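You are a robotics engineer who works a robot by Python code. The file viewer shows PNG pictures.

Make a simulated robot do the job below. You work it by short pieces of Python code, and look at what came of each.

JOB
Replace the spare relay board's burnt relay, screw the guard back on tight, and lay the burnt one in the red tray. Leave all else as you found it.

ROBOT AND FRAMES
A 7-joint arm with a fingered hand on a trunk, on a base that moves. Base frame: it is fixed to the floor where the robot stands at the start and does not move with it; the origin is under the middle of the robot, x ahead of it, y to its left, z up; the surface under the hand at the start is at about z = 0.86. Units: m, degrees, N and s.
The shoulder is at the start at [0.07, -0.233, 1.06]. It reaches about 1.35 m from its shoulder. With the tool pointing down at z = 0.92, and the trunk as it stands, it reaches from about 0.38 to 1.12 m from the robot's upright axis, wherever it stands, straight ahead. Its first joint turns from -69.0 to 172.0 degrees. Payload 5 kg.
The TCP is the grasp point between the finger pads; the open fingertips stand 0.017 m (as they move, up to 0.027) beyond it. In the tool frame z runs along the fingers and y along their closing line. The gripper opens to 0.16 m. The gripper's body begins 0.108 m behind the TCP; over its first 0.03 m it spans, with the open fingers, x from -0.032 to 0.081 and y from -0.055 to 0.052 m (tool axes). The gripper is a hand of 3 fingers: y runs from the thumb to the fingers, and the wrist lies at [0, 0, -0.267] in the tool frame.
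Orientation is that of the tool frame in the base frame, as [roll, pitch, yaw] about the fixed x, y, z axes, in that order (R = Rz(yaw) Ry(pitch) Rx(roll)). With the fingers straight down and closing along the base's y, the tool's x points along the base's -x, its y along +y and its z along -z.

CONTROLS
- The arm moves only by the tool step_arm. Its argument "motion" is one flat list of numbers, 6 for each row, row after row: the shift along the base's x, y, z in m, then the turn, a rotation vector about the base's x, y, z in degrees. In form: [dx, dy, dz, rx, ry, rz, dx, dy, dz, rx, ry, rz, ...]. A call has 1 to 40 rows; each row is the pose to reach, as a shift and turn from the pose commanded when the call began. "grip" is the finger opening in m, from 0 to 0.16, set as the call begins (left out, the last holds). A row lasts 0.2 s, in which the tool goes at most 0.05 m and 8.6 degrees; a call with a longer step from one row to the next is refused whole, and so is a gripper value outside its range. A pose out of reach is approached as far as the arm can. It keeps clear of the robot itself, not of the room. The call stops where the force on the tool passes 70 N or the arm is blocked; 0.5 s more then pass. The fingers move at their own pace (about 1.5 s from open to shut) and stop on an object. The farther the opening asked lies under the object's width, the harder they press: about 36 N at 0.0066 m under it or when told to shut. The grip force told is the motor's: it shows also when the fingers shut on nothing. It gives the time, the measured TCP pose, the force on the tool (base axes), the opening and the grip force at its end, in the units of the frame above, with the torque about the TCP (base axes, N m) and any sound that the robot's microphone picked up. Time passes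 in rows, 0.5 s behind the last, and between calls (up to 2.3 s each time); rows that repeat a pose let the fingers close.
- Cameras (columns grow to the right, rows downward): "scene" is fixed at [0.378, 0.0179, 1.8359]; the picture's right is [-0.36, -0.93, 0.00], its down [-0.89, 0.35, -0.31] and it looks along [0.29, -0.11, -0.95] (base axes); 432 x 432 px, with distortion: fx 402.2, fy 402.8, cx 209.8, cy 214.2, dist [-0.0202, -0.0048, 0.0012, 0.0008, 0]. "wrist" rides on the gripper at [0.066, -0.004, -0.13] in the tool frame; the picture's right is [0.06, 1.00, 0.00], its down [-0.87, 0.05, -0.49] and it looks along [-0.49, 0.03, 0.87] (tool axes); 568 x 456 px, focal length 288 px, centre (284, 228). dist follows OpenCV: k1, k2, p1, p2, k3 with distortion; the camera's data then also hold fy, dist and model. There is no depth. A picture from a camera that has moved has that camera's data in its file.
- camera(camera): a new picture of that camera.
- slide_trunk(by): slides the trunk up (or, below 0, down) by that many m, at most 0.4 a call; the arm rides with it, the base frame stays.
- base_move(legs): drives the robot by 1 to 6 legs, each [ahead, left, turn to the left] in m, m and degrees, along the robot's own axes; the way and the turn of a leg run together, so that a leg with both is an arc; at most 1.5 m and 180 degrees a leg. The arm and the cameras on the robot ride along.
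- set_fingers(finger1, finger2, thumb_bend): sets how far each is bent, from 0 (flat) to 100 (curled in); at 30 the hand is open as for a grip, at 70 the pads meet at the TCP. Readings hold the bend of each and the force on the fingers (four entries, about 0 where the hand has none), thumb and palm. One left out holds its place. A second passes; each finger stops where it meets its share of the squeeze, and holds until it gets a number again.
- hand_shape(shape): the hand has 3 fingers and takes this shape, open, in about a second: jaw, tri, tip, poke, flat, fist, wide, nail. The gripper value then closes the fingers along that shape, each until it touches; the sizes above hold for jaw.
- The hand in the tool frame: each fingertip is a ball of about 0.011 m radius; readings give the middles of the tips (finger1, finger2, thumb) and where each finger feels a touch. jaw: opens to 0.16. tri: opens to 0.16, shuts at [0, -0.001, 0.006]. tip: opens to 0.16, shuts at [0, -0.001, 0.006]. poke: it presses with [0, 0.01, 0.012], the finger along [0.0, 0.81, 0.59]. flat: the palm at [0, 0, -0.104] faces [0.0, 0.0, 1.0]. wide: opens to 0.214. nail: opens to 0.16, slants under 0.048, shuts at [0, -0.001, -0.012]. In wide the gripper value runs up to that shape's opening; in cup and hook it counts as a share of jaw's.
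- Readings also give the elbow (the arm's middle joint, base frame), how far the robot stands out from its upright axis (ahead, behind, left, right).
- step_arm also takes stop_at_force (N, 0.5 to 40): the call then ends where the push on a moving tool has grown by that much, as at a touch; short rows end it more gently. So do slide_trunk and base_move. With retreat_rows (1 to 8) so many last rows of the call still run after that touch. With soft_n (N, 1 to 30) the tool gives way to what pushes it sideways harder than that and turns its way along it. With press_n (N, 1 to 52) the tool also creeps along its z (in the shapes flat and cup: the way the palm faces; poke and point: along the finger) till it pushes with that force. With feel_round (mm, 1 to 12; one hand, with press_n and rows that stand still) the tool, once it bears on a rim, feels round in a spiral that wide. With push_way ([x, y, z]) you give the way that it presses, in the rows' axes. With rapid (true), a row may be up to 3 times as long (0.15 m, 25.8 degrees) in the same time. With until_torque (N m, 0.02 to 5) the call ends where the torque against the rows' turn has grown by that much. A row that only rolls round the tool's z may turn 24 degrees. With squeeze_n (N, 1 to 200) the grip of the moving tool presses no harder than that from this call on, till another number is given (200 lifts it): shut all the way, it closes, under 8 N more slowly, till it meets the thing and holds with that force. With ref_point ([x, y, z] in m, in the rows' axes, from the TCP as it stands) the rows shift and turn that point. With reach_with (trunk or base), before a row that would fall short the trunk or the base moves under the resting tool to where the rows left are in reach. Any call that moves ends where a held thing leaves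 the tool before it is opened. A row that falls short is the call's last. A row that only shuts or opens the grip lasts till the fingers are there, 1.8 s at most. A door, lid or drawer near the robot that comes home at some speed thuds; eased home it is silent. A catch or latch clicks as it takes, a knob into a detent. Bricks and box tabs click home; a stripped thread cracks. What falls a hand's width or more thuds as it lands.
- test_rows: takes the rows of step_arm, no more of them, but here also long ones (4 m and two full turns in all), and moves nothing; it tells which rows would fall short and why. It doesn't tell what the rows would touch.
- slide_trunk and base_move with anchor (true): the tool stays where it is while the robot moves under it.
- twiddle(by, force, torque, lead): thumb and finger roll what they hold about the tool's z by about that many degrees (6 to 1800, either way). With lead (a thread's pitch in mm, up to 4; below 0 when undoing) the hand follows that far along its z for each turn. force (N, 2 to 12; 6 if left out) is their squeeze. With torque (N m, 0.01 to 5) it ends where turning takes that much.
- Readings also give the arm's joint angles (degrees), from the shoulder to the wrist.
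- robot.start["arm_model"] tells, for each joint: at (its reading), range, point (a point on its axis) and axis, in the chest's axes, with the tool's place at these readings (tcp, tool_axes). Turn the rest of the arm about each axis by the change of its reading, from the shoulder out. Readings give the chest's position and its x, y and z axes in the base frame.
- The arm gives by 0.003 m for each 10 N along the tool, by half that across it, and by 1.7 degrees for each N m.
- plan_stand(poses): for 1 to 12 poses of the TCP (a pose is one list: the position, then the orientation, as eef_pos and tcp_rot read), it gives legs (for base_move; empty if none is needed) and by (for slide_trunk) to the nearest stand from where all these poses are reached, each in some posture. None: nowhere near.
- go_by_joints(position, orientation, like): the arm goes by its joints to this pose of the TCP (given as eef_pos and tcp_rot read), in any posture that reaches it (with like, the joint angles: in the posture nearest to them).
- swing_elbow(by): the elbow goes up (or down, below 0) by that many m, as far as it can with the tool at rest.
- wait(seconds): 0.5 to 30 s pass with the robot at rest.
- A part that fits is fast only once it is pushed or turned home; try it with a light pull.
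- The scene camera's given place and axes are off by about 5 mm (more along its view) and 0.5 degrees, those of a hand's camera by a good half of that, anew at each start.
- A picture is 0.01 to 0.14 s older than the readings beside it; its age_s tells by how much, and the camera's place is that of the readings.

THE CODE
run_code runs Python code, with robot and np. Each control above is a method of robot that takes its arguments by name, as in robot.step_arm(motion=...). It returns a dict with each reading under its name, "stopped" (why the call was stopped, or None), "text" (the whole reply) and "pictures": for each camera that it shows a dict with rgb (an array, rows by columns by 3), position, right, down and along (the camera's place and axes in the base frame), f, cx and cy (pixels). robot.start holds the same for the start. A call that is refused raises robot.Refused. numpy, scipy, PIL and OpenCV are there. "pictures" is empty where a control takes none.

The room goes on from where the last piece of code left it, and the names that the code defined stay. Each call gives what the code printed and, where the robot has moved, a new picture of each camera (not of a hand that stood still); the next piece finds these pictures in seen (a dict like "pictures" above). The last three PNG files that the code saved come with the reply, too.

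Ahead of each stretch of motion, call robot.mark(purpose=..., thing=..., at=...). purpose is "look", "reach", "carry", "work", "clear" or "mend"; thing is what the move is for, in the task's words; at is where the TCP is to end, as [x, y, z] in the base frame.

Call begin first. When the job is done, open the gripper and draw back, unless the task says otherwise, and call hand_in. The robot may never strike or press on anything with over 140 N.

Request:
begin()

```text
The code runs in /workdir/runs/start0.
clock: 0.0
eef_pos: [0.6568, -0.393, 1.0626]
tcp_rot: [179.9, 0.0, -180.0]
force: [-0.3, -0.2, -0.4]
wrist_torque: [-0.02, 0.01, 0.04]
gripper_width: 0.1599
finger_force: 0.1
shape: jaw
bend: [30.0, 30.0, 30.0]
finger forces: [0.1, 0.0, 0.0, 0.0, 0.0, 0.1]
fingertips: [[0.0145, 0.0894, 0.0077], [-0.0146, 0.0903, 0.0074], [0.0004, -0.0917, 0.0051]]
joint angles: [-16.4, 145.1, 23.5, 109.8, -63.8, 46.4, 51.5]
elbow: [0.2377, -0.5403, 1.4998]
trunk travel left (down, up): [-0.45, 0.49]
robot x, y, heading: [-0.0008, 0.0011, 0.1]
stands out: [0.723, 0.28, 0.28, 0.647]
chest position: [0.0031, -0.0046, 1.0592]
chest axes: [[1.0, 0.0, -0.0031], [0.0, 1.0, 0.0043], [0.0031, -0.0043, 1.0]]
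at 0 s; pictures: scene, wrist
```

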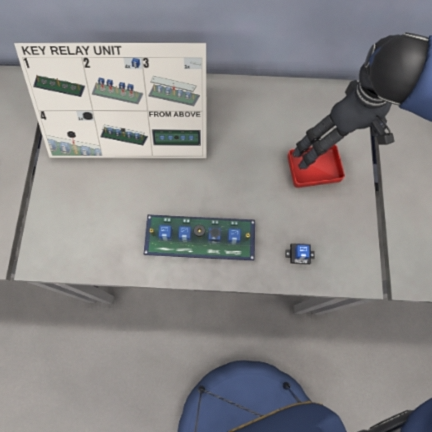

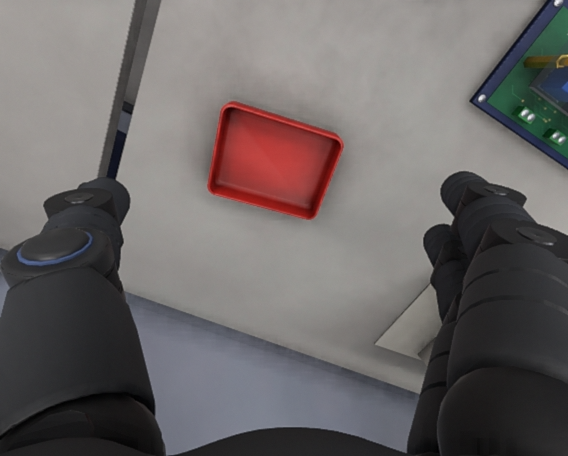

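```python
from PIL import Image
import cv2
print(robot.start.keys())
P=robot.start['pictures']
for k,v in P.items():
    print(k,{a:b for a,b in v.items() if a!='rgb'})
s=P['scene']['rgb']
def crop(img,box,sc,name):
    im=Image.fromarray(img).crop(box); im=im.resize((int(im.width*sc),int(im.height*sc)),Image.LANCZOS); im.save(name)
crop(s,(10,35,215,165),6,'a.png')
crop(s,(135,200,325,275),7,'b.png')
print(robot.start['arm_model'])
```

```text
dict_keys(['stopped', 'text', 'clock', 'eef_pos', 'tcp_rot', 'force', 'wrist_torque', 'gripper_width', 'finger_force', 'shape', 'bend', 'finger forces', 'fingertips', 'joint angles', 'elbow', 'trunk travel left (down, up)', 'robot x, y, heading', 'stands out', 'chest position', 'chest axes', 'pictures', 'arm_model'])
scene {'position': array([0.378 , 0.0179, 1.8359]), 'right': array([-0.3632, -0.9317,  0.    ]), 'down': array([-0.8862,  0.3455, -0.3086]), 'along': array([ 0.2875, -0.1121, -0.9512]), 'f': 402.2, 'cx': 209.8, 'cy': 214.2, 'fy': 402.8, 'dist': array([-0.0202, -0.0048,  0.0012,  0.0008,  0.    ]), 'model': 'radial', 'age_s': 0.1}
wrist {'position': array([ 0.5906, -0.3979,  1.1926]), 'right': array([-6.230e-02,  9.981e-01, -6.000e-04]), 'down': array([0.8702, 0.0546, 0.4897]), 'along': array([ 0.4887,  0.03  , -0.8719]), 'f': 287.5, 'cx': 284.0, 'cy': 228.0, 'age_s': 0.038}
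{'at': [-16.44, 145.14, 23.51, 109.8, -63.76, 46.38, 51.52], 'range': [[-66.0, 170.0], [-23.0, 147.0], [-147.0, 147.0], [2.0, 144.0], [-84.0, 84.0], [-115.0, 115.0], [-172.0, 172.0]], 'point': [[0.0667, -0.1407, 0.0014], [0.0667, -0.2286, 0.0017], [0.1054, -0.3244, 0.1349], [0.2313, -0.5354, 0.444], [0.5953, -0.3391, 0.3424], [0.649, -0.3821, 0.278], [0.6493, -0.3825, 0.223]], 'axis': [[0.0, -1.0, 0.0043], [-0.96, 0.0012, 0.28], [0.2298, -0.5681, 0.7902], [-0.2363, 0.7551, 0.6116], [0.536, -0.4237, 0.7302], [0.6225, 0.7826, -0.0028], [0.0054, -0.0078, -1.0]], 'slides': [False, False, False, False, False, False, False], 'tcp': [0.6505, -0.3842, 0.0113], 'tool_axes': [[-1.0, 0.0003, -0.0054], [0.0004, 1.0, -0.0078], [0.0054, -0.0078, -1.0]]}
at 0 s; pictures: a.png, b.png
```

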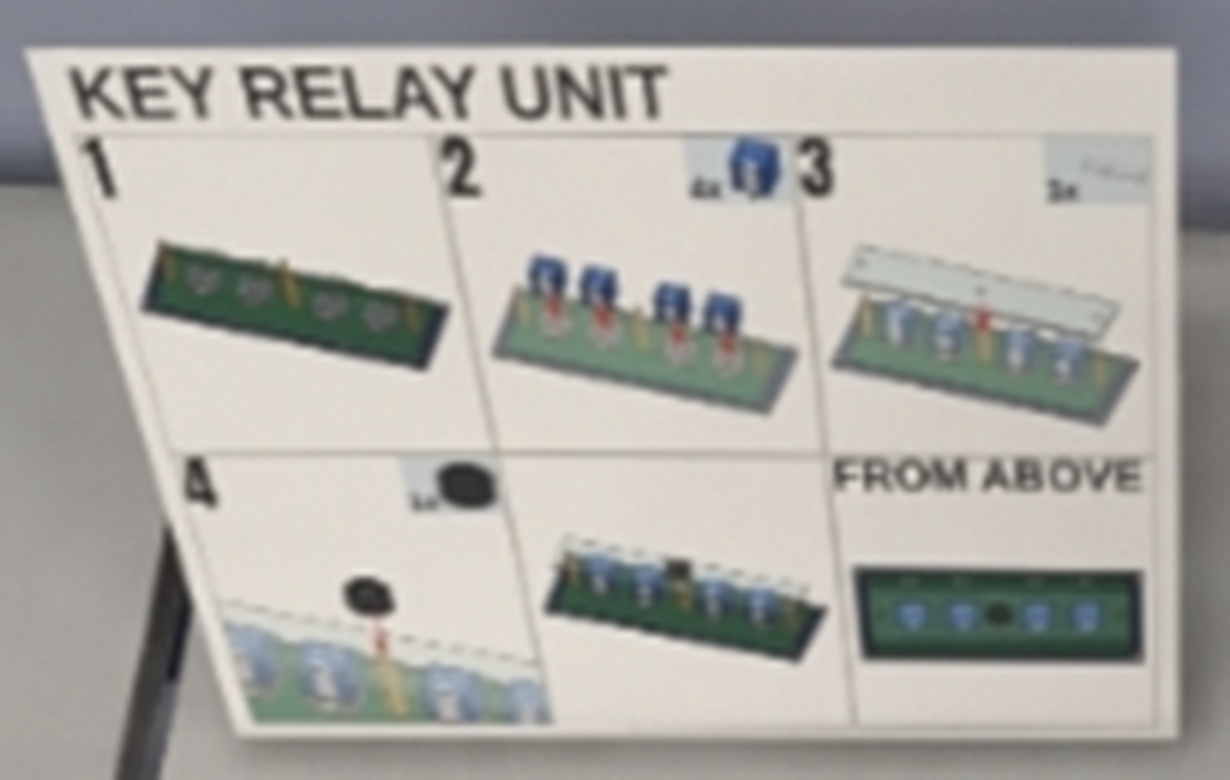

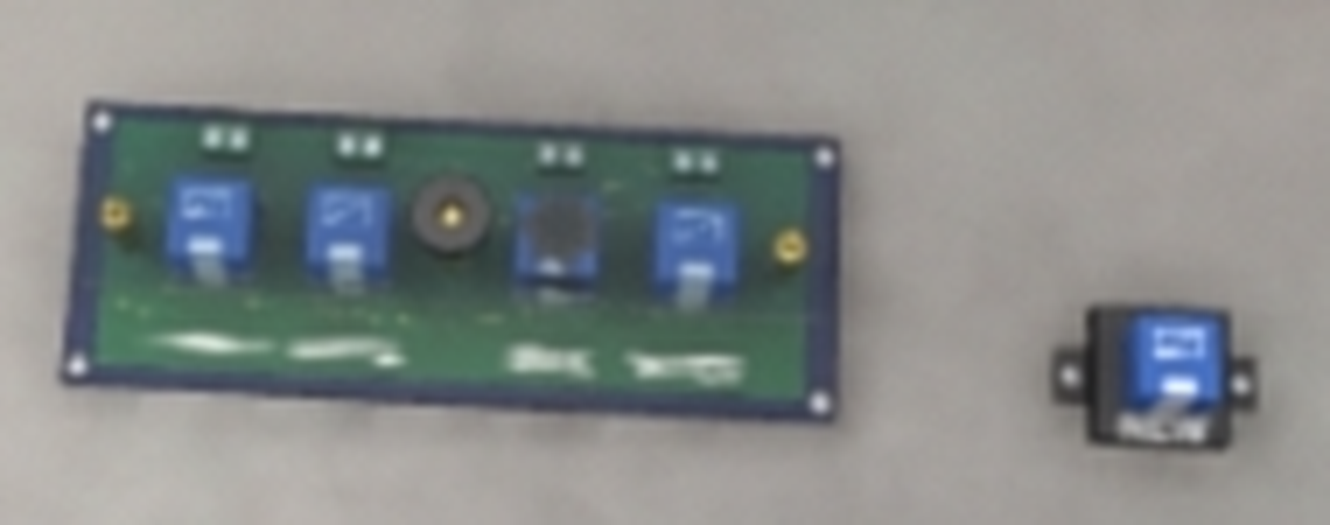

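```python
from scipy.spatial.transform import Rotation as Rot
def ray(c,u,v):
    if 'dist' in c:
        K=np.array([[c['f'],0,c['cx']],[0,c.get('fy',c['f']),c['cy']],[0,0,1]])
        x,y=cv2.undistortPoints(np.array([[[u,v]]],float),K,np.array(c['dist']))[0,0]
    else:
        x=(u-c['cx'])/c['f'];y=(v-c['cy'])/c['f']
    d=x*np.array(c['right'])+y*np.array(c['down'])+np.array(c['along'])
    return np.array(c['position']),d/np.linalg.norm(d)
def onz(c,u,v,z):
    o,d=ray(c,u,v); return o+d*(z-o[2])/d[2]
def proj(c,p):
    q=np.array(p)-c['position']; x=q@c['right']/(q@c['along']); y=q@c['down']/(q@c['along'])
    if 'dist' in c:
        k1,k2,p1,p2,k3=c['dist']; r2=x*x+y*y; f=1+k1*r2+k2*r2*r2
        x,y=x*f+2*p1*x*y+p2*(r2+2*x*x), y*f+p1*(r2+2*y*y)+2*p2*x*y
    return np.array([c['cx']+c['f']*x,c['cy']+c.get('fy',c['f'])*y])
def tri(obs):
    A=np.zeros((3,3));b=np.zeros(3)
    for c,u,v in obs:
        o,d=ray(c,u,v);M=np.eye(3)-np.outer(d,d);A+=M;b+=M@o
    p=np.linalg.solve(A,b)
    return p,[np.round(proj(c,p)-[u,v],1) for c,u,v in obs]
def avg(cam,n=8):
    L=[robot.camera(camera=cam)['pictures'][cam] for i in range(n)]
    c=dict(L[-1]); c['rgb']=np.mean([l['rgb'].astype(float) for l in L],0).round().astype(np.uint8); return c
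S0=avg('scene',12); W0=avg('wrist',4)
crop(S0['rgb'],(135,200,325,275),7,'b.png')
crop(S0['rgb'],(10,35,215,165),6,'a.png')
crop(W0['rgb'],(448,0,568,180),6,'c.png')
def bp(x,y): return (135+x/7-.5,200+y/7-.5)
for n,(x,y),z in [('c1',(90,102),.865),('c2',(842,138),.865),('c3',(835,420),.865),('c4',(62,382),.865),('nut',(451,215),.92),('pinL',(115,213),.91),('pinR',(790,246),.91),('burnt',(558,235),.9),('new',(1180,358),.9),('h1',(1070,377),.865),('h2',(1241,384),.865)]:
    print(n,onz(S0,*bp(x,y),z).round(4))
print(tri([(S0,*bp(825,156)),(W0,482,99)]))
print(tri([(S0,*bp(820,402)),(W0,558,3)]))
print(onz(W0,275,160,.865))
```

```text
c1 [0.7294 0.0511 0.865 ]
c2 [ 0.6178 -0.1976  0.865 ]
c3 [ 0.5239 -0.1546  0.865 ]
c4 [0.6349 0.0932 0.865 ]
nut [ 0.6271 -0.0517  0.92  ]
pinL [0.6722 0.0543 0.91  ]
pinR [ 0.5778 -0.156   0.91  ]
burnt [ 0.6125 -0.085   0.9   ]
new [ 0.4956 -0.266   0.9   ]
h1 [ 0.5079 -0.2376  0.865 ]
h2 [ 0.4838 -0.2926  0.865 ]
(array([ 0.61027862, -0.18959743,  0.86601007]), [array([0.7, 1.1]), array([-0.2,  3.3])])
(array([ 0.52829174, -0.15301304,  0.86680368]), [array([0.9, 1. ]), array([-0.2,  4.2])])
[ 0.68507143 -0.40259621  0.865     ]
at 0 s; pictures: b.png, a.png, c.png
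```

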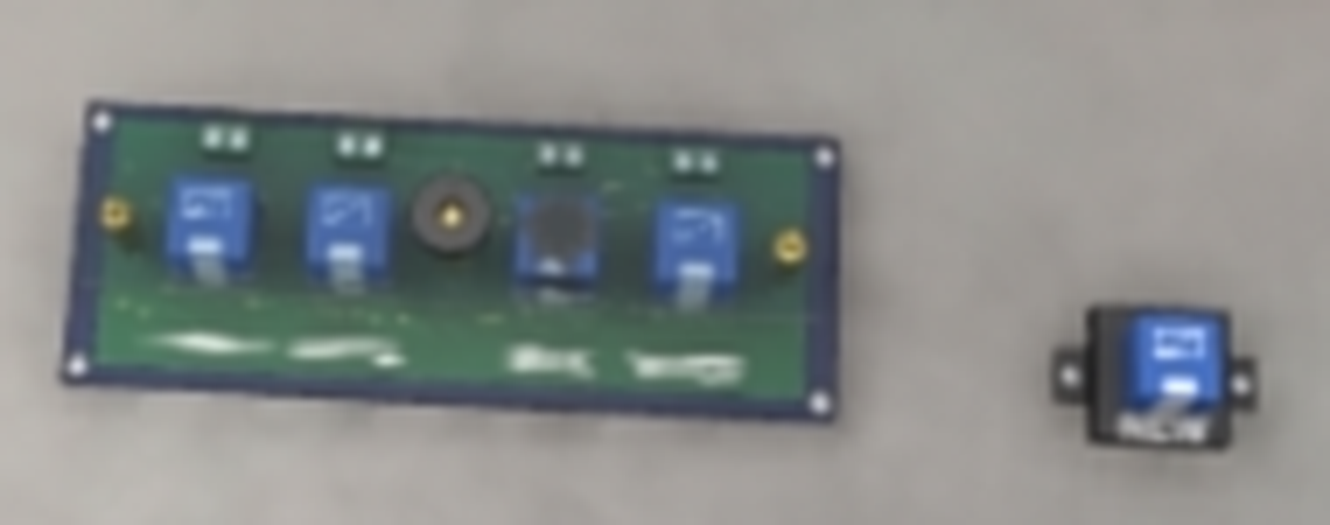

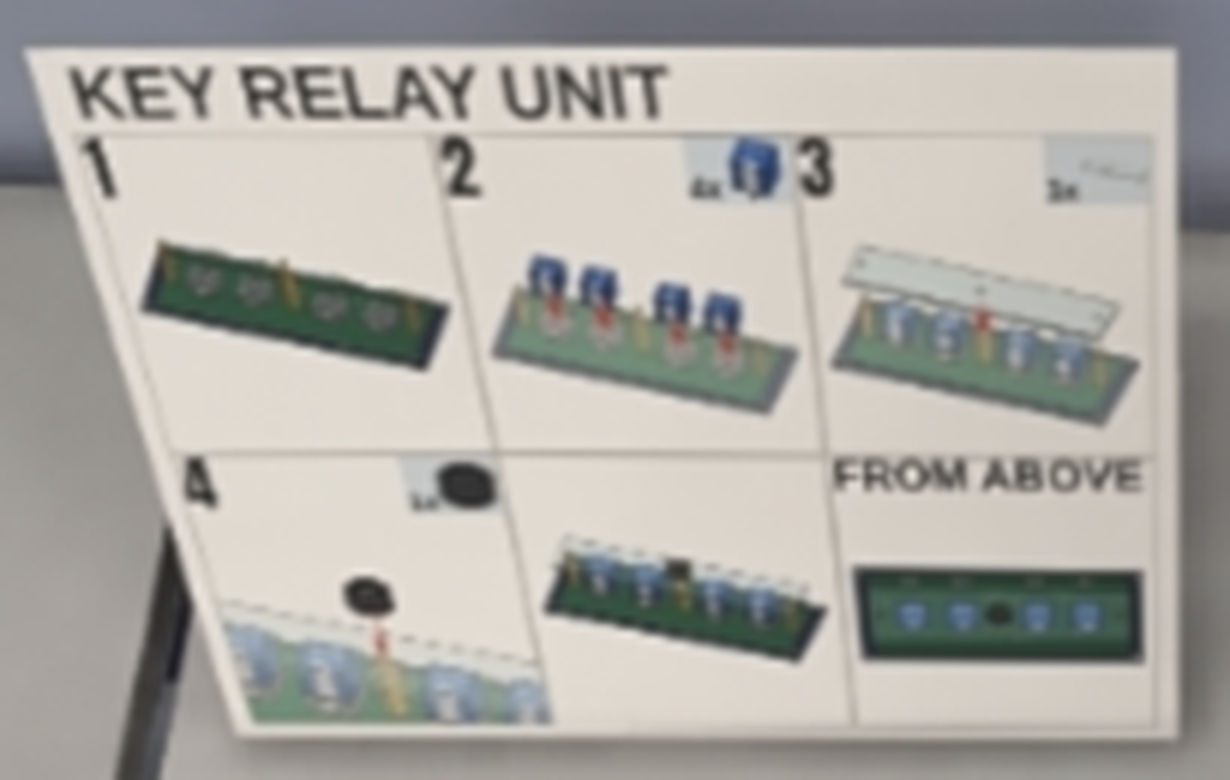

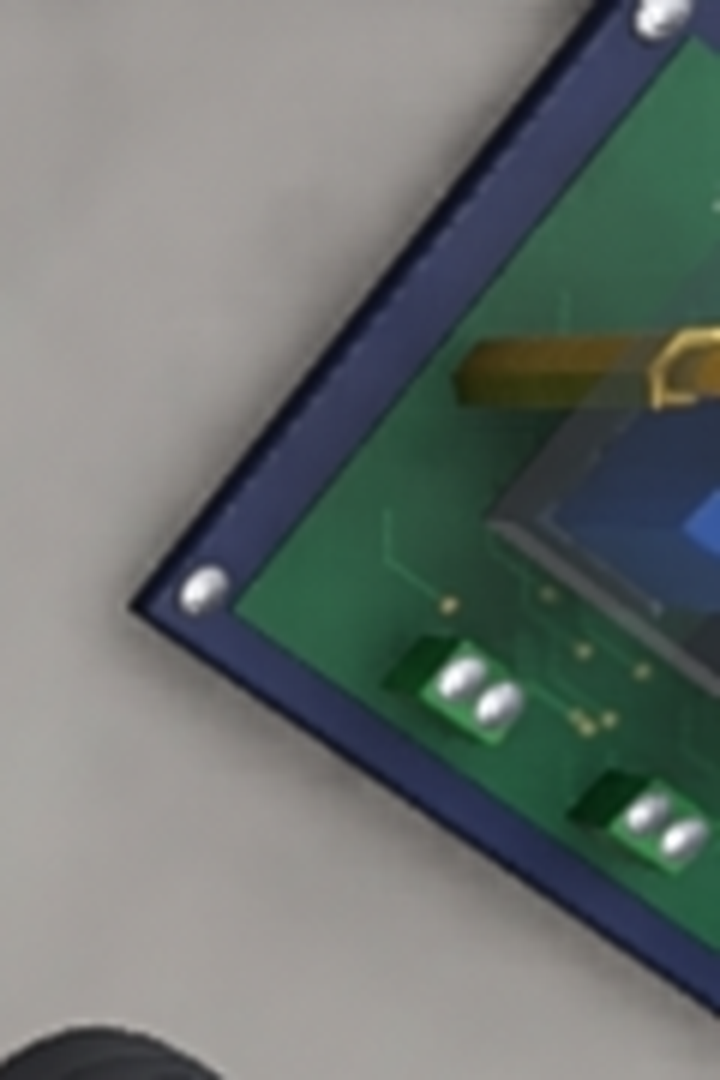

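```python
last=robot.start
def Rof(r): return Rot.from_euler('xyz',r['tcp_rot'],degrees=True)
def Rdown(turn): return Rot.from_euler('z',turn,degrees=True)*Rot.from_euler('xyz',[180,0,180],degrees=True)
def show(r,keys=('clock','eef_pos','tcp_rot','force','wrist_torque','gripper_width','finger_force','stopped')):
    print({k:(np.round(r[k],4).tolist() if isinstance(r.get(k),(list,np.ndarray)) else r.get(k)) for k in keys})
def rows_to(wps,R=None,step=0.035,rstep=7.0,p0=None,R0=None,ease=True):
    p0=np.array(last['eef_pos']) if p0 is None else np.array(p0); R0=Rof(last) if R0 is None else R0
    wps=np.array(wps,float).reshape(-1,3); pts=np.vstack([p0,wps])
    if len(pts)>2:
        for _ in range(3):
            q=[pts[0]]
            for i in range(1,len(pts)-1):
                a=pts[i-1]-pts[i]; b=pts[i+1]-pts[i]
                la,lb=np.linalg.norm(a),np.linalg.norm(b)
                q+= [pts[i]+a/la*min(.25*la,.015),pts[i]+b/lb*min(.25*lb,.015)]
            q.append(pts[-1]); pts=np.array(q)
    d=np.r_[0,np.cumsum(np.linalg.norm(np.diff(pts,axis=0),axis=1))]
    rv=np.zeros(3) if R is None else (R*R0.inv()).as_rotvec(degrees=True)
    k=1.25 if ease else 1
    n=max(1,int(np.ceil(k*d[-1]/step)),int(np.ceil(k*np.linalg.norm(rv)/rstep)))
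    t=np.arange(1,n+1)/n
    s=0.5*t+0.5*(3*t*t-2*t**3) if ease else t
    out=[]
    for si in s:
        p=np.array([np.interp(si*d[-1],d,pts[:,j]) for j in range(3)]) if d[-1]>1e-9 else p0
        out+=list(p-p0)+list(rv*si)
    return [float(x) for x in out]
def arm(motion,**kw):
    global last
    last=robot.step_arm(motion=motion,**kw); show(last); return last
def go(wps,R=None,step=0.035,rstep=7.0,ease=True,**kw):
    return arm(rows_to(wps,R,step,rstep,ease=ease),**kw)
TURN=65.8
m=rows_to([0.622,-0.056,1.01],Rdown(TURN))
print(robot.test_rows(motion=m)['text'])
```

```text
would fall short: row 11, 12, 13 (row 11: joint 2, 5 at its end (1 is at the shoulder); short by 0.018 m and 3.0 degrees; another posture of the arm reaches the last pose; with reach_with the robot looks for a place from which the rows are in reach)
fingertips at the last pose, as now bent (base frame): [[0.533, -0.032, 1.005], [0.545, -0.005, 1.005], [0.705, -0.093, 1.007]]
at 0 s; pictures: scene, wrist
```

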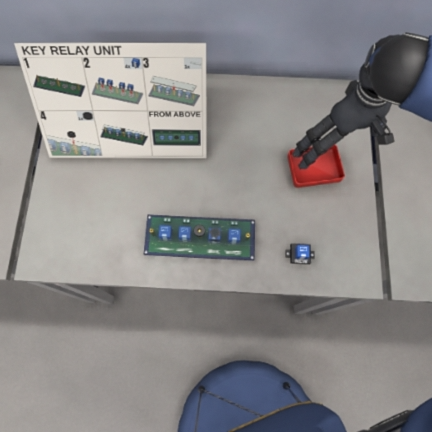

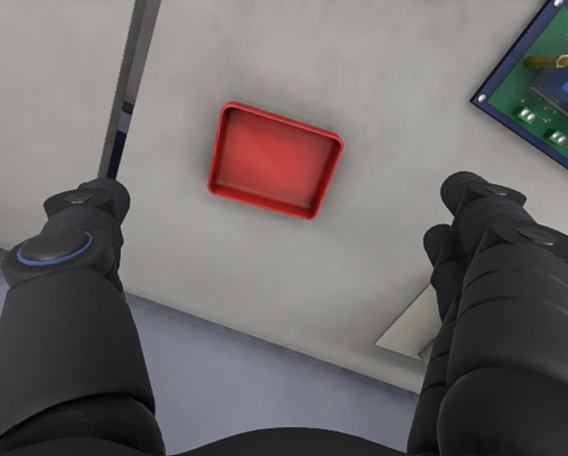

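```python
from scipy.optimize import minimize, least_squares
AM=robot.start['arm_model']
q0=np.array(AM['at']); lim=np.array(AM['range'])
def fk(q):
    R=np.eye(3);t=np.zeros(3);el=None
    for i in range(7):
        a=np.array(AM['axis'][i]);p=np.array(AM['point'][i])
        if i==3: el=R@p+t
        Ri=Rot.from_rotvec(a/np.linalg.norm(a)*np.radians(q[i]-q0[i])).as_matrix()
        t=t+R@(p-Ri@p); R=R@Ri
    return R@np.array(AM['tcp'])+t, R@np.array(AM['tool_axes']).T, el
ch=np.array(robot.start['chest position'])
def best(p,R,dz,dx=0,dy=0,qi=q0):
    tgt=np.array(p)-ch-[dx,dy,dz]
    def con(x):
        pp,RR,_=fk(x[:7]); return np.r_[(pp-tgt)*10,Rot.from_matrix(RR@R.as_matrix().T).as_rotvec()*3]
    r=minimize(lambda x:-x[7]/10,np.r_[qi,0],constraints=[{'type':'eq','fun':con},{'type':'ineq','fun':lambda x:np.r_[x[:7]-lim[:,0]-x[7],lim[:,1]-x[:7]-x[7]]/10}],method='SLSQP',options={'maxiter':200})
    return r.x.round(0), np.abs(con(r.x)).max().round(4)
for dz in [0,0.1,0.2,0.3,0.4]:
    print('dz',dz)
    for n,p in [('above',[0.622,-0.056,1.01]),('nut',[0.627,-0.052,0.92]),('new',[0.496,-0.266,0.90]),('newup',[0.496,-0.266,0.97]),('tray',[0.685,-0.40,0.89])]:
        print(n,*best(p,Rdown(TURN),dz))
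print(robot.plan_stand(poses=[list(p)+list(Rdown(TURN).as_euler('xyz',degrees=True)) for p in ([0.622,-0.056,1.01],[0.627,-0.052,0.92],[0.496,-0.266,0.90],[0.496,-0.266,0.97],[0.685,-0.40,0.89])])['text'])
```

```text
dz 0
above [-56. 151.  85. 114. -88.  32.  19.  -4.] 0.0
nut [-65. 151.  87. 117. -88.  23.  22.  -4.] 0.0
new [-20. 143.  28. 140. -48.  28.  18.   4.] 0.0
newup [-33. 129.  60. 137. -77.  35.  15.   7.] 0.0
tray [-38. 132.  37. 112. -69.  27. -12.  15.] 0.0
dz 0.1
above [-66. 150.  87. 118. -87.  23.  23.  -3.] 0.0
nut [-70. 151.  80. 119. -81.  15.  24.  -4.] 0.0
new [-32. 142.  28. 142. -46.  14.  19.   2.] 0.0
newup [-23. 143.  28. 141. -47.  24.  19.   3.] 0.0
tray [-48. 129.  40. 113. -66.  18. -11.  18.] 0.0
dz 0.2
above [-70. 151.  79. 120. -80.  15.  25.  -4.] 0.0
nut [-72. 153.  69. 120. -71.   8.  25.  -6.] 0.0
new [-46. 142.  28. 140. -46.   1.  18.   4.] 0.0
newup [-36. 142.  28. 142. -46.  10.  19.   2.] 0.0
tray [-52. 133.  31. 113. -54.  13.  -9.  14.] 0.0
dz 0.3
above [-72. 153.  68. 120. -70.   7.  26.  -6.] 0.0
nut [-75. 156.  60. 117. -62.   1.  25.  -9.] 0.0
new [-60. 141.  30. 136. -46.  -9.  16.   6.] 0.0
newup [-50. 142.  29. 139. -46.  -2.  18.   5.] 0.0
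tray [-58. 139.  23. 111. -41.   9.  -7.   8.] 0.0
dz 0.4
above [-75. 156.  58. 118. -61.   1.  25.  -9.] 0.0
nut [-80. 161.  51. 113. -53.  -4.  23. -14.] 0.0
new [-68. 149.  22. 131. -33. -16.  13.  -2.] 0.0
newup [-63. 144.  28. 135. -42. -12.  15.   3.] 0.0
tray [-66. 147.  15. 106. -27.   6.  -3.  -0.] 0.0
legs: []
by: 0.0
at 0 s; pictures: scene, wrist
```

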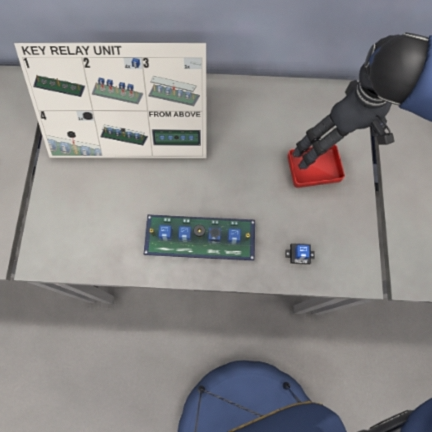

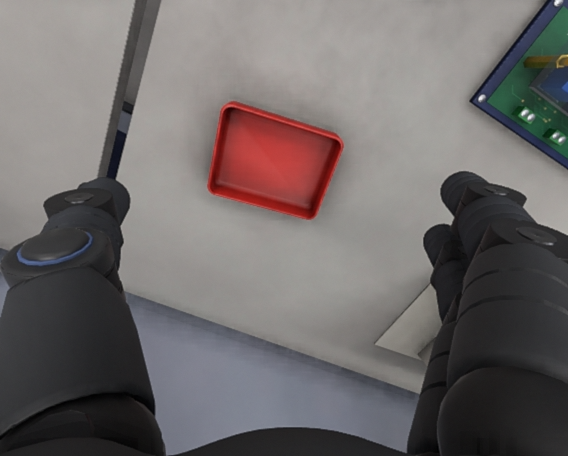

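```python
rng=np.random.default_rng(0)
PL=[('above',[0.622,-0.056,1.01]),('nut',[0.627,-0.052,0.92]),('new',[0.496,-0.266,0.90]),('newup',[0.496,-0.266,0.97]),('tray',[0.685,-0.40,0.89])]
sol=[]
for i in range(25):
    x,e=best(PL[1][1],Rdown(TURN),0,qi=rng.uniform(lim[:,0],lim[:,1]))
    if e<1e-3 and x[7]>0 and not any(np.abs(x-s).max()<5 for s in sol): sol.append(x); print(x,(fk(x[:7])[2]+ch).round(2))
for dx,dy,dz in [(0,.2,0),(0,.3,0),(-.1,.2,0),(-.1,.3,0),(-.1,.3,.1),(-.15,.25,0),(-.2,.2,0),(-.2,0,0),(0,.35,.1)]:
    print(dx,dy,dz,[best(p,Rdown(TURN),dz,dx,dy)[0][7] for n,p in PL], best(PL[1][1],Rdown(TURN),dz,dx,dy)[0])
```

```text
[ 136.   23. -122.  119.  -59.   32.   27.   25.] [ 0.45 -0.42  1.43]
0 0.2 0 [np.float64(9.0), np.float64(11.0), np.float64(12.0), np.float64(14.0), np.float64(18.0)] [-43. 136.  56. 122. -73.  28.   7.  11.]
0 0.3 0 [np.float64(12.0), np.float64(15.0), np.float64(19.0), np.float64(17.0), np.float64(19.0)] [-33. 132.  39. 121. -69.  29.  -4.  15.]
-0.1 0.2 0 [np.float64(4.0), np.float64(7.0), np.float64(18.0), np.float64(16.0), np.float64(14.0)] [-51. 140.  59. 107. -77.  27.  -3.   7.]
-0.1 0.3 0 [np.float64(8.0), np.float64(11.0), np.float64(19.0), np.float64(16.0), np.float64(15.0)] [-43. 136.  46. 106. -73.  29. -12.  11.]
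-0.1 0.3 0.1 [np.float64(11.0), np.float64(13.0), np.float64(24.0), np.float64(21.0), np.float64(18.0)] [-52. 134.  49. 108. -71.  20. -10.  13.]
-0.15 0.25 0 [np.float64(4.0), np.float64(6.0), np.float64(18.0), np.float64(15.0), np.float64(11.0)] [-51. 141.  55.  99. -78.  28. -12.   6.]
-0.2 0.2 0 [np.float64(-1.0), np.float64(1.0), np.float64(15.0), np.float64(13.0), np.float64(7.0)] [-58. 146.  64.  90. -83.  26. -14.   1.]
-0.2 0 0 [np.float64(-13.0), np.float64(-12.0), np.float64(9.0), np.float64(7.0), np.float64(4.0)] [-72. 159.  88.  84. -96.  16.  -4. -12.]
0 0.35 0.1 [np.float64(16.0), np.float64(19.0), np.float64(21.0), np.float64(22.0), np.float64(23.0)] [-38. 128.  33. 121. -65.  20.  -8.  19.]
at 0 s; pictures: none, as the robot has not moved
```

```python
robot.mark(purpose="reach",thing="guard's thumb nut",at=[0.657,-0.063,1.063])
last=robot.base_move(legs=[[0,0.33,0]]); print(last['text'])
```

```text
clock: 2.2
eef_pos: [0.6572, -0.0618, 1.0621]
tcp_rot: [179.8, 0.0, -180.0]
force: [-0.1, -0.2, -0.7]
wrist_torque: [0.02, 0.0, -0.01]
gripper_width: 0.16
finger_force: 0.0
shape: jaw
bend: [30.0, 30.0, 30.0]
finger forces: [0.0, 0.0, 0.0, 0.1, 0.1, 0.0]
fingertips: [[0.0148, 0.0897, 0.0059], [-0.0151, 0.0893, 0.0057], [0.0004, -0.0917, 0.0051]]
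joint angles: [-16.5, 145.0, 23.3, 109.7, -63.8, 46.4, 51.3]
elbow: [0.2383, -0.2104, 1.5008]
trunk travel left (down, up): [-0.45, 0.49]
robot x, y, heading: [0.0024, 0.3301, 0.3]
stands out: [0.723, 0.28, 0.28, 0.65]
chest position: [0.0024, 0.3275, 1.0599]
chest axes: [[1.0, 0.0012, -0.0031], [-0.0012, 1.0, 0.0052], [0.0031, -0.0052, 1.0]]
at 2 s; pictures: scene, wrist
```

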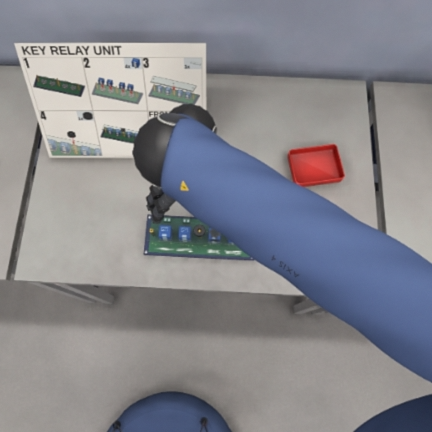

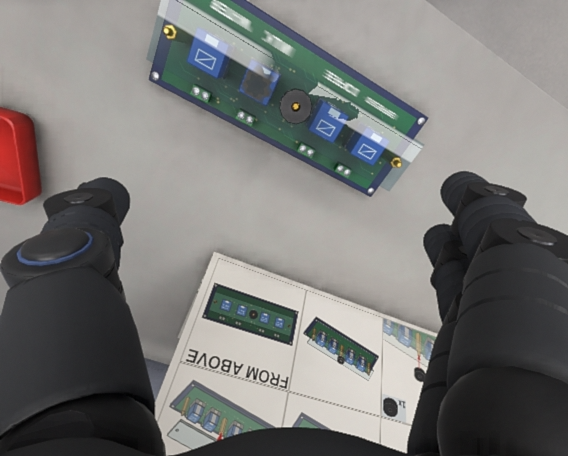

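```python
W1=avg('wrist',4); S1=avg('scene',4)
crop(W1['rgb'],(135,0,435,205),4.5,'a.png')
crop(W1['rgb'],(150,245,450,456),4.5,'b.png')
```

```text
at 2 s; pictures: a.png, b.png
```

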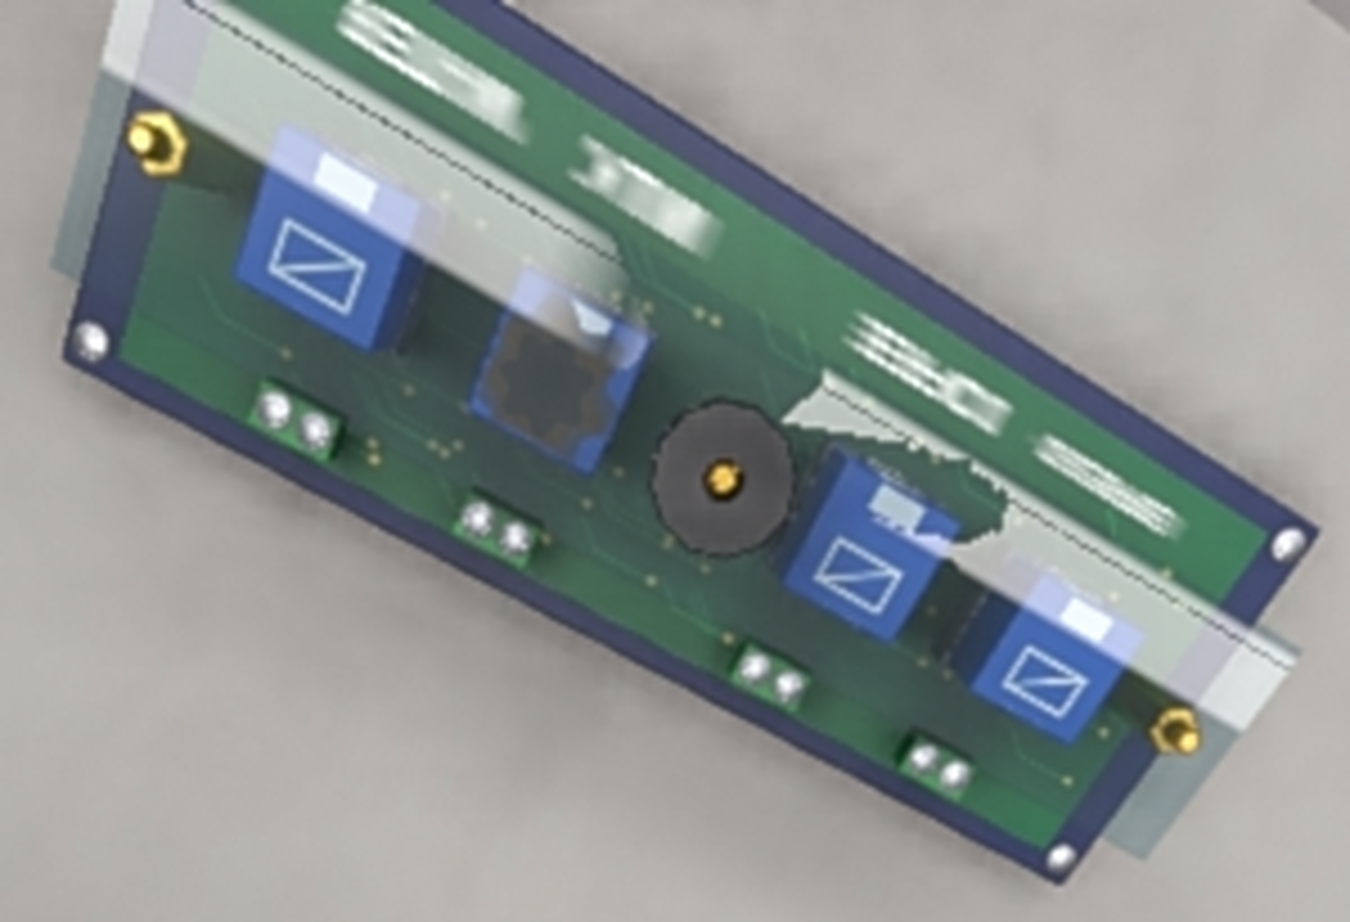

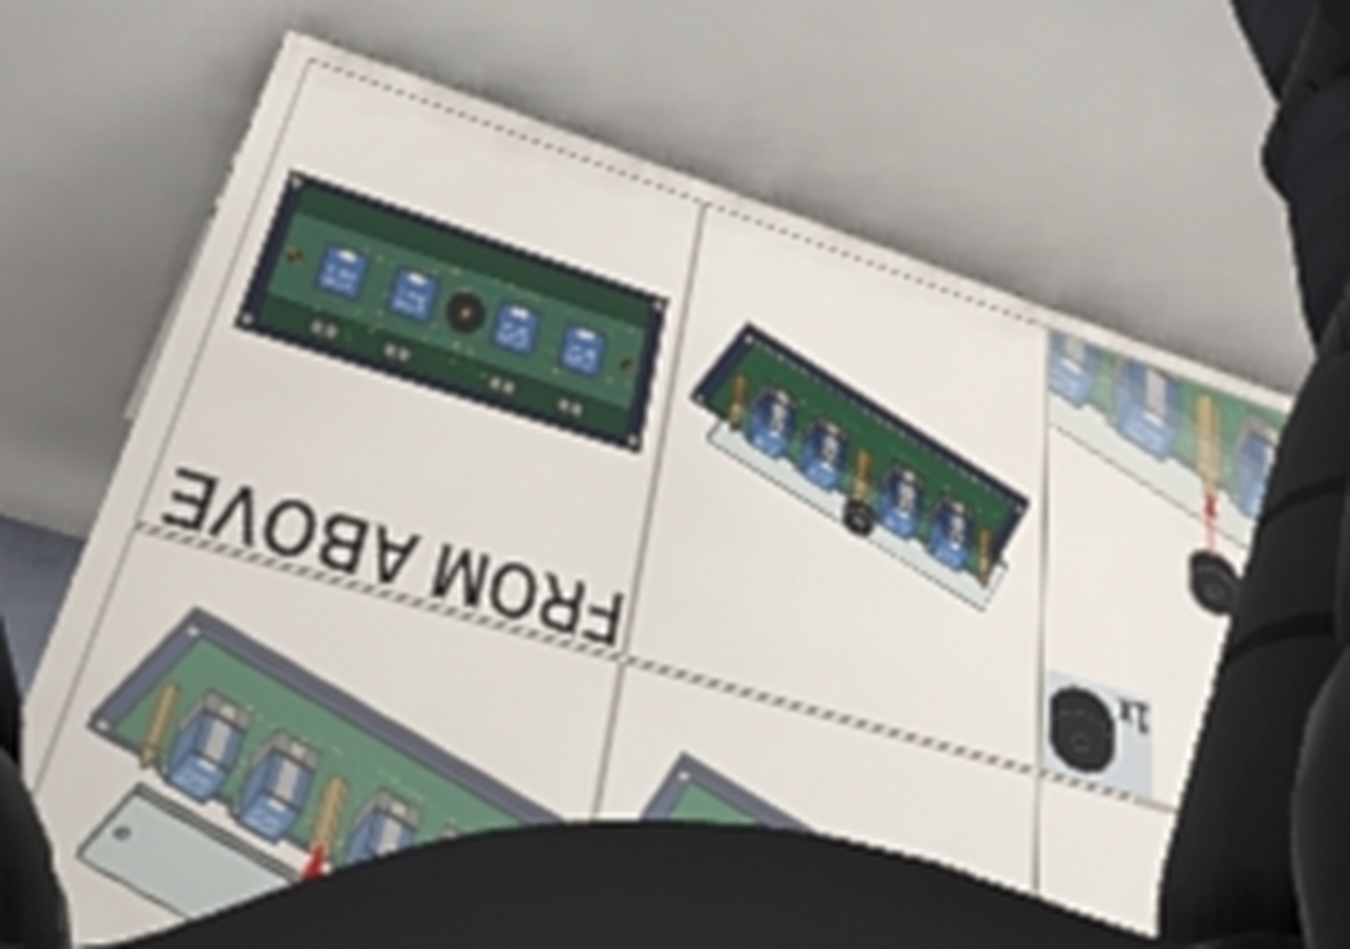

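```python
def w1(x,y): return (135+x/4.5-.5,y/4.5-.5)
for n,a,b in [('stud',(451,215),(723,479)),('pinR',(790,246),(142,137)),('pinL',(115,213),(1186,739)),('sRF',(825,156),(91,341)),('sLF',(101,121),(1061,857)),('sLN',(77,366),(1288,543)),('burnt',(558,235),(563,368))]:
    print(n,*tri([(S0,*bp(*a)),(W1,*w1(*b))]))
print(tri([(W0,482,99),(W1,*w1(91,341))]))
print('card',onz(S0,207,158,.86),onz(S0,47,158,.86),onz(W1,214,252,.86))
```

```text
stud [ 0.62153978 -0.05287259  0.93394104] [array([1.2, 0.4]), array([2.6, 2.5])]
pinR [ 0.57311231 -0.15262801  0.9353638 ] [array([ 0.4, -0.5]), array([ 1.9, -0.9])]
pinL [0.67153745 0.05423339 0.90764852] [array([0.3, 0.5]), array([-0.1,  1.4])]
sRF [ 0.60605925 -0.18244021  0.89622531] [array([-0. ,  0.1]), array([-0.1,  0.2])]
sLF [0.72205675 0.05019196 0.85535415] [array([0.3, 0.9]), array([-0.4,  1.9])]
sLN [0.63577581 0.08555145 0.86508555] [array([0.7, 0.9]), array([0.4, 2.6])]
burnt [ 0.60369537 -0.0830991   0.93391181] [array([ 0.8, -0.1]), array([2.3, 0.7])]
(array([ 0.60710864, -0.19276561,  0.86929975]), [array([-0. ,  0.1]), array([-0. , -0.1])])
card [ 0.82268698 -0.14742912  0.86      ] [0.9796919  0.25277747 0.86      ] [ 0.82141999 -0.14884707  0.86      ]
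at 2 s; pictures: none, as the robot has not moved
```

```python
m=rows_to([0.621,-0.055,0.995],Rdown(TURN))
t=robot.test_rows(motion=m); print(t['text'])
if 'would fall short' not in t['text']:
    robot.mark(purpose="reach",thing="guard's thumb nut",at=[0.621,-0.055,0.995])
    arm(m,grip=0.09); print(last['joint angles'])
    W2=avg('wrist',4); crop(W2['rgb'],(184,20,384,320),4,'a.png')
```

```text
every row is in reach
fingertips at the last pose, as now bent (base frame): [[0.532, -0.028, 0.99], [0.544, -0.001, 0.99], [0.704, -0.089, 0.992]]
{'clock': 5.7, 'eef_pos': [0.6208, -0.0507, 0.9967], 'tcp_rot': [-180.0, 0.0, -114.0], 'force': [-0.1, 0.6, 0.4], 'wrist_torque': [-0.03, -0.01, 0.01], 'gripper_width': 0.0902, 'finger_force': 0.0, 'stopped': None}
[-18.9, 138.2, 27.9, 118.2, -65.5, 38.3, -8.8]
at 6 s; pictures: scene, wrist, a.png
```

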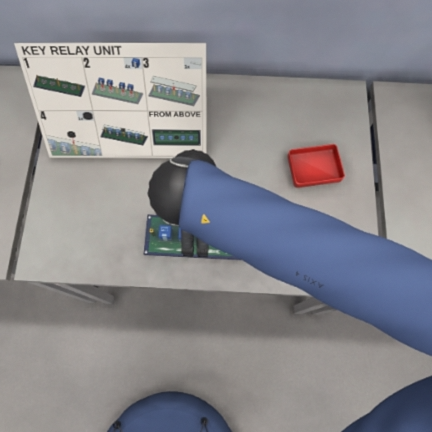

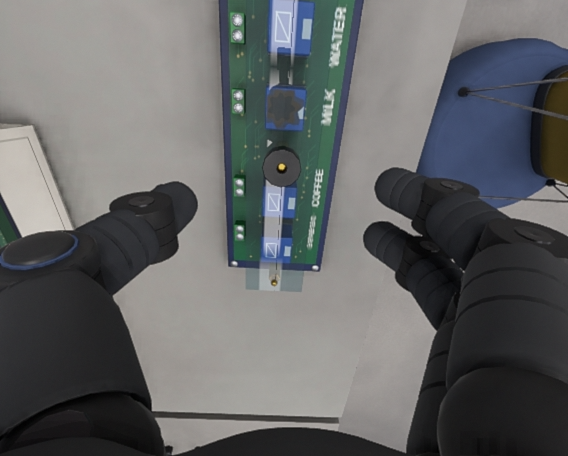

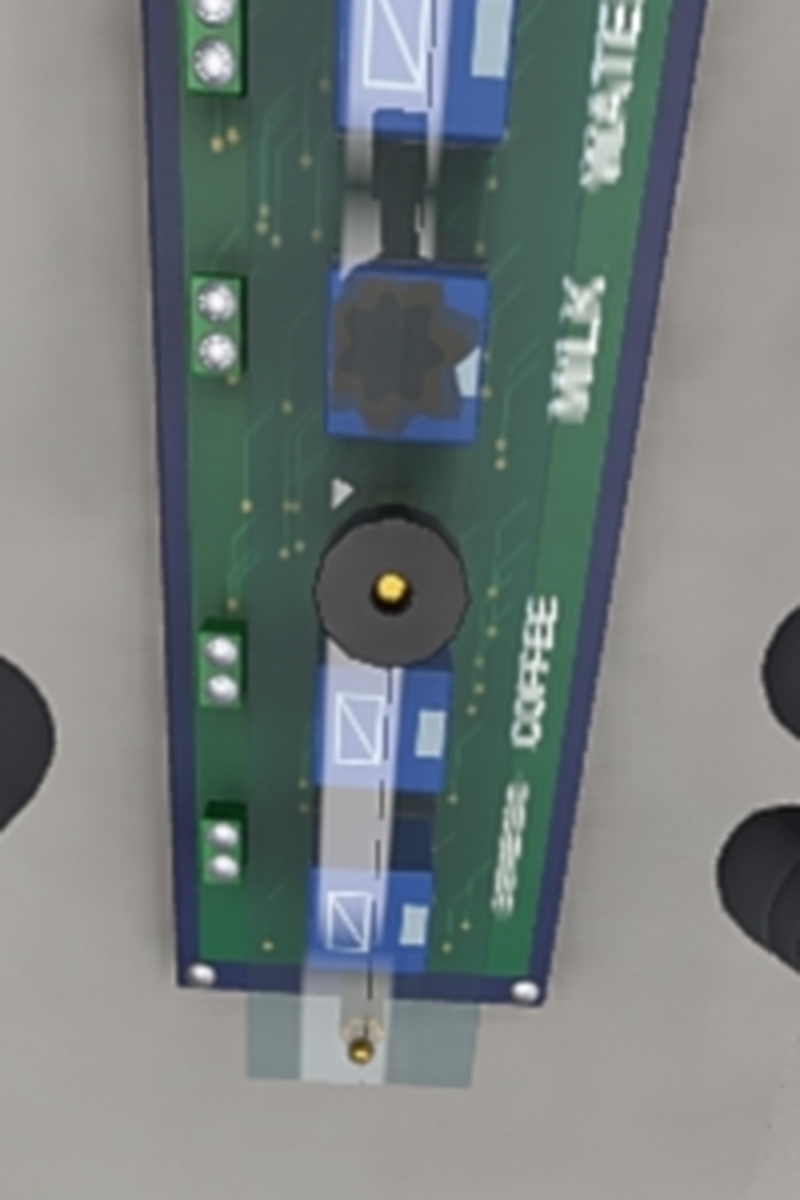

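```python
r=robot.camera(camera='wrist'); print(r['text'])
print({a:b for a,b in W2.items() if a!='rgb'})
def w2(x,y): return (184+x/4-.5,20+y/4-.5)
for n,a,b in [('stud',(723,479),(391,587)),('pinL',(1186,739),(361,1051)),('sLF',(1061,857),(201,973)),('sLN',(1288,543),(525,990)),
  ('b_farR',(470,405),(331,268)),('b_farL',(588,473),(327,436)),('b_nearL',(655,335),(477,442)),('b_nearR',(528,268),(490,272)),
  ('term3a',(478,518),(216,301)),('term3b',(516,537),(216,352)),('gFL',(1145,860),(247,1078)),('gNL',(1300,653),(472,1087)),('nutc',(723,479),(392,592))]:
    print(n,*tri([(W1,*w1(*a)),(W2,*w2(*b))]))
crop(W2['rgb'],(250,135,314,199),14,'a.png')
```

```text
taken
{'position': array([ 0.5986, -0.1135,  1.1256]), 'right': array([-9.369e-01,  3.497e-01, -7.000e-04]), 'down': array([0.3043, 0.8163, 0.4908]), 'along': array([ 0.1722,  0.4596, -0.8713]), 'f': 287.5, 'cx': 284.0, 'cy': 228.0, 'age_s': 0.035}
stud [ 0.62204597 -0.05457308  0.92075775] [array([-0.1,  1.1]), array([ 1.1, -0.4])]
pinL [0.67030063 0.05262646 0.91045349] [array([-0.3,  1. ]), array([ 1. , -0.3])]
sLF [0.71752303 0.04689362 0.86390545] [array([-0.4,  0.9]), array([ 1. , -0.2])]
sLN [0.63476835 0.08616576 0.86114827] [array([-0.3,  1.1]), array([ 0.9, -0.3])]
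b_farR [ 0.61385882 -0.10611742  0.89896067] [array([0. , 1.3]), array([ 1.4, -0.6])]
b_farL [ 0.62414108 -0.08132516  0.90882024] [array([-0.1,  1.3]), array([ 1.4, -0.5])]
b_nearL [ 0.59905549 -0.06907365  0.89915609] [array([0. , 1.5]), array([ 1.4, -0.7])]
b_nearR [ 0.58813204 -0.09511734  0.89130975] [array([0.1, 0.4]), array([ 0.4, -0.2])]
term3a [ 0.63876852 -0.10774995  0.87684166] [array([-0.2,  1.2]), array([ 1.5, -0.4])]
term3b [ 0.64261713 -0.09919991  0.87635701] [array([-0.2,  1.4]), array([ 1.7, -0.4])]
gFL [0.69870245 0.0497631  0.91185818] [array([-0.4,  1. ]), array([ 1. , -0.3])]
gNL [0.64946645 0.07202775 0.91115407] [array([-0.1,  0.3]), array([ 0.3, -0.1])]
nutc [ 0.62168466 -0.0547627   0.92462773] [array([-0.1,  1.2]), array([ 1.2, -0.4])]
at 6 s; pictures: a.png
```

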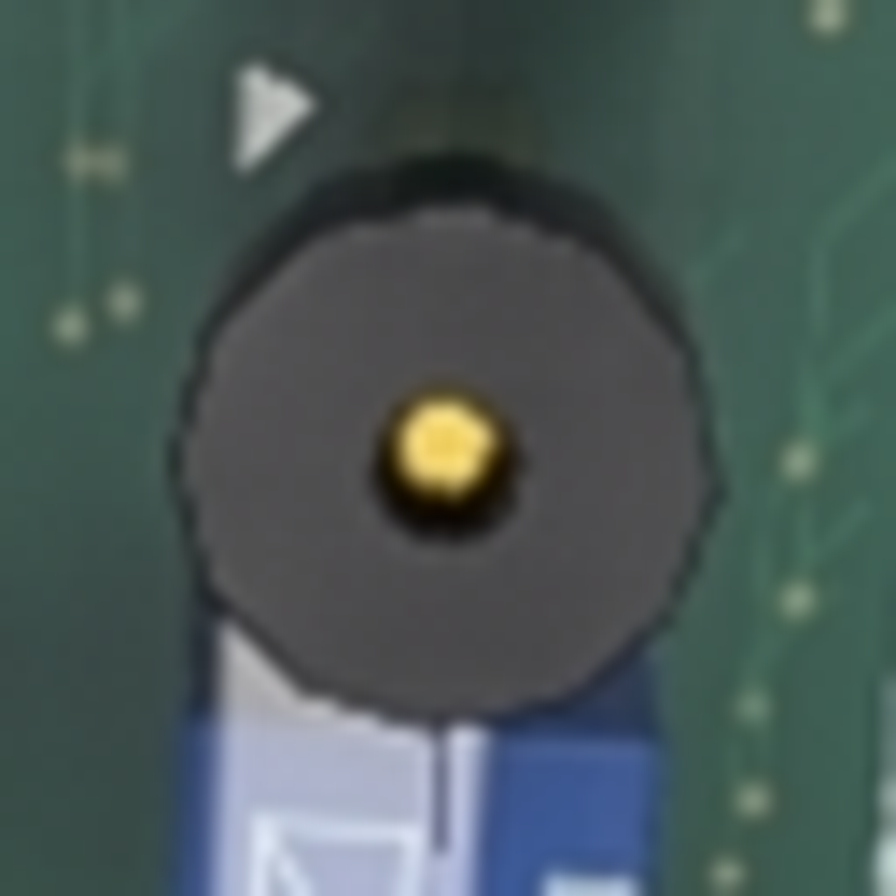

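```python
from PIL import ImageDraw
print(last['text'])
def tips_overlay(c,r,name,sc=4,box=(130,130,450,300)):
    im=Image.fromarray(c['rgb']).crop(box); im=im.resize((im.width*sc,im.height*sc),Image.LANCZOS)
    a=np.array(im).astype(float); a=255*(a/255)**0.55; im=Image.fromarray(a.astype(np.uint8)); d=ImageDraw.Draw(im)
    R=Rof(r); p=np.array(r['eef_pos'])
    for t in r['fingertips']:
        P=p+R.apply(t); v=P-c['position']; L=np.linalg.norm(v); v/=L
        e1=np.cross(v,[0,0,1]); e1/=np.linalg.norm(e1); e2=np.cross(v,e1)
        for th in np.linspace(0,2*np.pi,60):
            u=(proj(c,P+0.011*(e1*np.cos(th)+e2*np.sin(th)))+.5-box[:2])*sc
            d.ellipse([u[0]-1,u[1]-1,u[0]+1,u[1]+1],fill=(255,0,0))
    im.save(name)
tips_overlay(W2,last,'a.png')
R=Rof(last); print(R.inv().apply(W2['position']-np.array(last['eef_pos'])), R.inv().apply([W2['right'],W2['down'],W2['along']]))
```

```text
clock: 5.7
eef_pos: [0.6208, -0.0507, 0.9967]
tcp_rot: [-180.0, 0.0, -114.0]
force: [-0.1, 0.6, 0.4]
wrist_torque: [-0.03, -0.01, 0.01]
gripper_width: 0.0902
finger_force: 0.0
shape: jaw
bend: [48.0, 48.0, 48.0]
finger forces: [0.0, 0.0, 0.0, 0.0, 0.0, 0.0]
fingertips: [[0.0148, 0.0545, 0.0061], [-0.0143, 0.0546, 0.0057], [0.0003, -0.0571, 0.0051]]
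joint angles: [-18.9, 138.2, 27.9, 118.2, -65.5, 38.3, -8.8]
elbow: [0.2423, -0.2606, 1.4601]
joints allow a turn about the tool's z of: [180.0, -160.0]
trunk travel left (down, up): [-0.45, 0.49]
robot x, y, heading: [0.0015, 0.3334, 0.2]
stands out: [0.712, 0.28, 0.28, 0.702]
chest position: [0.0023, 0.3277, 1.0595]
chest axes: [[1.0, 0.001, -0.003], [-0.001, 1.0, 0.0045], [0.003, -0.0045, 1.0]]
[ 0.06640021 -0.00526235 -0.1289    ] [[ 6.16047144e-02  9.98136543e-01  7.00000000e-04]
 [-8.69497118e-01  5.40272390e-02 -4.90800000e-01]
 [-4.89905542e-01  2.96236334e-02  8.71300000e-01]]
at 6 s; pictures: a.png
```

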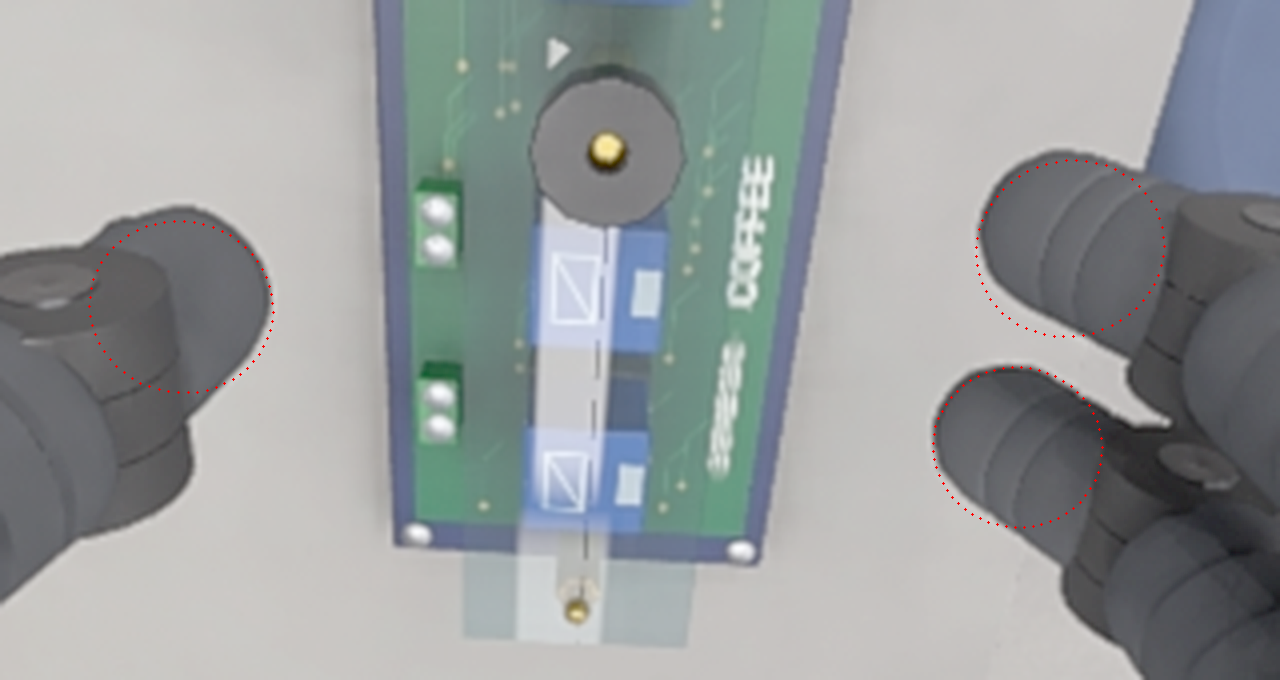

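```python
def rect(c,z,org,ang,ext,res,name=None):
    # u along the board (to the left), v across (away); returns picture with left of board at left, far side up
    a=np.radians(ang); eu=np.array([np.cos(a),np.sin(a),0]); ev=np.array([np.sin(a),-np.cos(a),0])
    us=np.arange(ext[1],ext[0],-res); vs=np.arange(ext[3],ext[2],-res)
    U,V=np.meshgrid(us,vs); Pw=np.array([org[0],org[1],z])+U[...,None]*eu+V[...,None]*ev
    q=Pw-c['position']; x=q@c['right']/(q@c['along']); y=q@c['down']/(q@c['along'])
    im=cv2.remap(c['rgb'],(c['cx']+c['f']*x).astype(np.float32),(c['cy']+c['f']*y).astype(np.float32),cv2.INTER_CUBIC)
    if name: Image.fromarray(im).save(name)
    return im
A=rect(W1,0.867,(0.622,-0.0546),65.8,(-.15,.15,-.06,.06),0.0002)
B=rect(W2,0.867,(0.622,-0.0546),65.8,(-.15,.15,-.06,.06),0.0002)
Image.fromarray(np.vstack([A,B])).save('a.png')
```

```text
at 6 s; pictures: a.png
```

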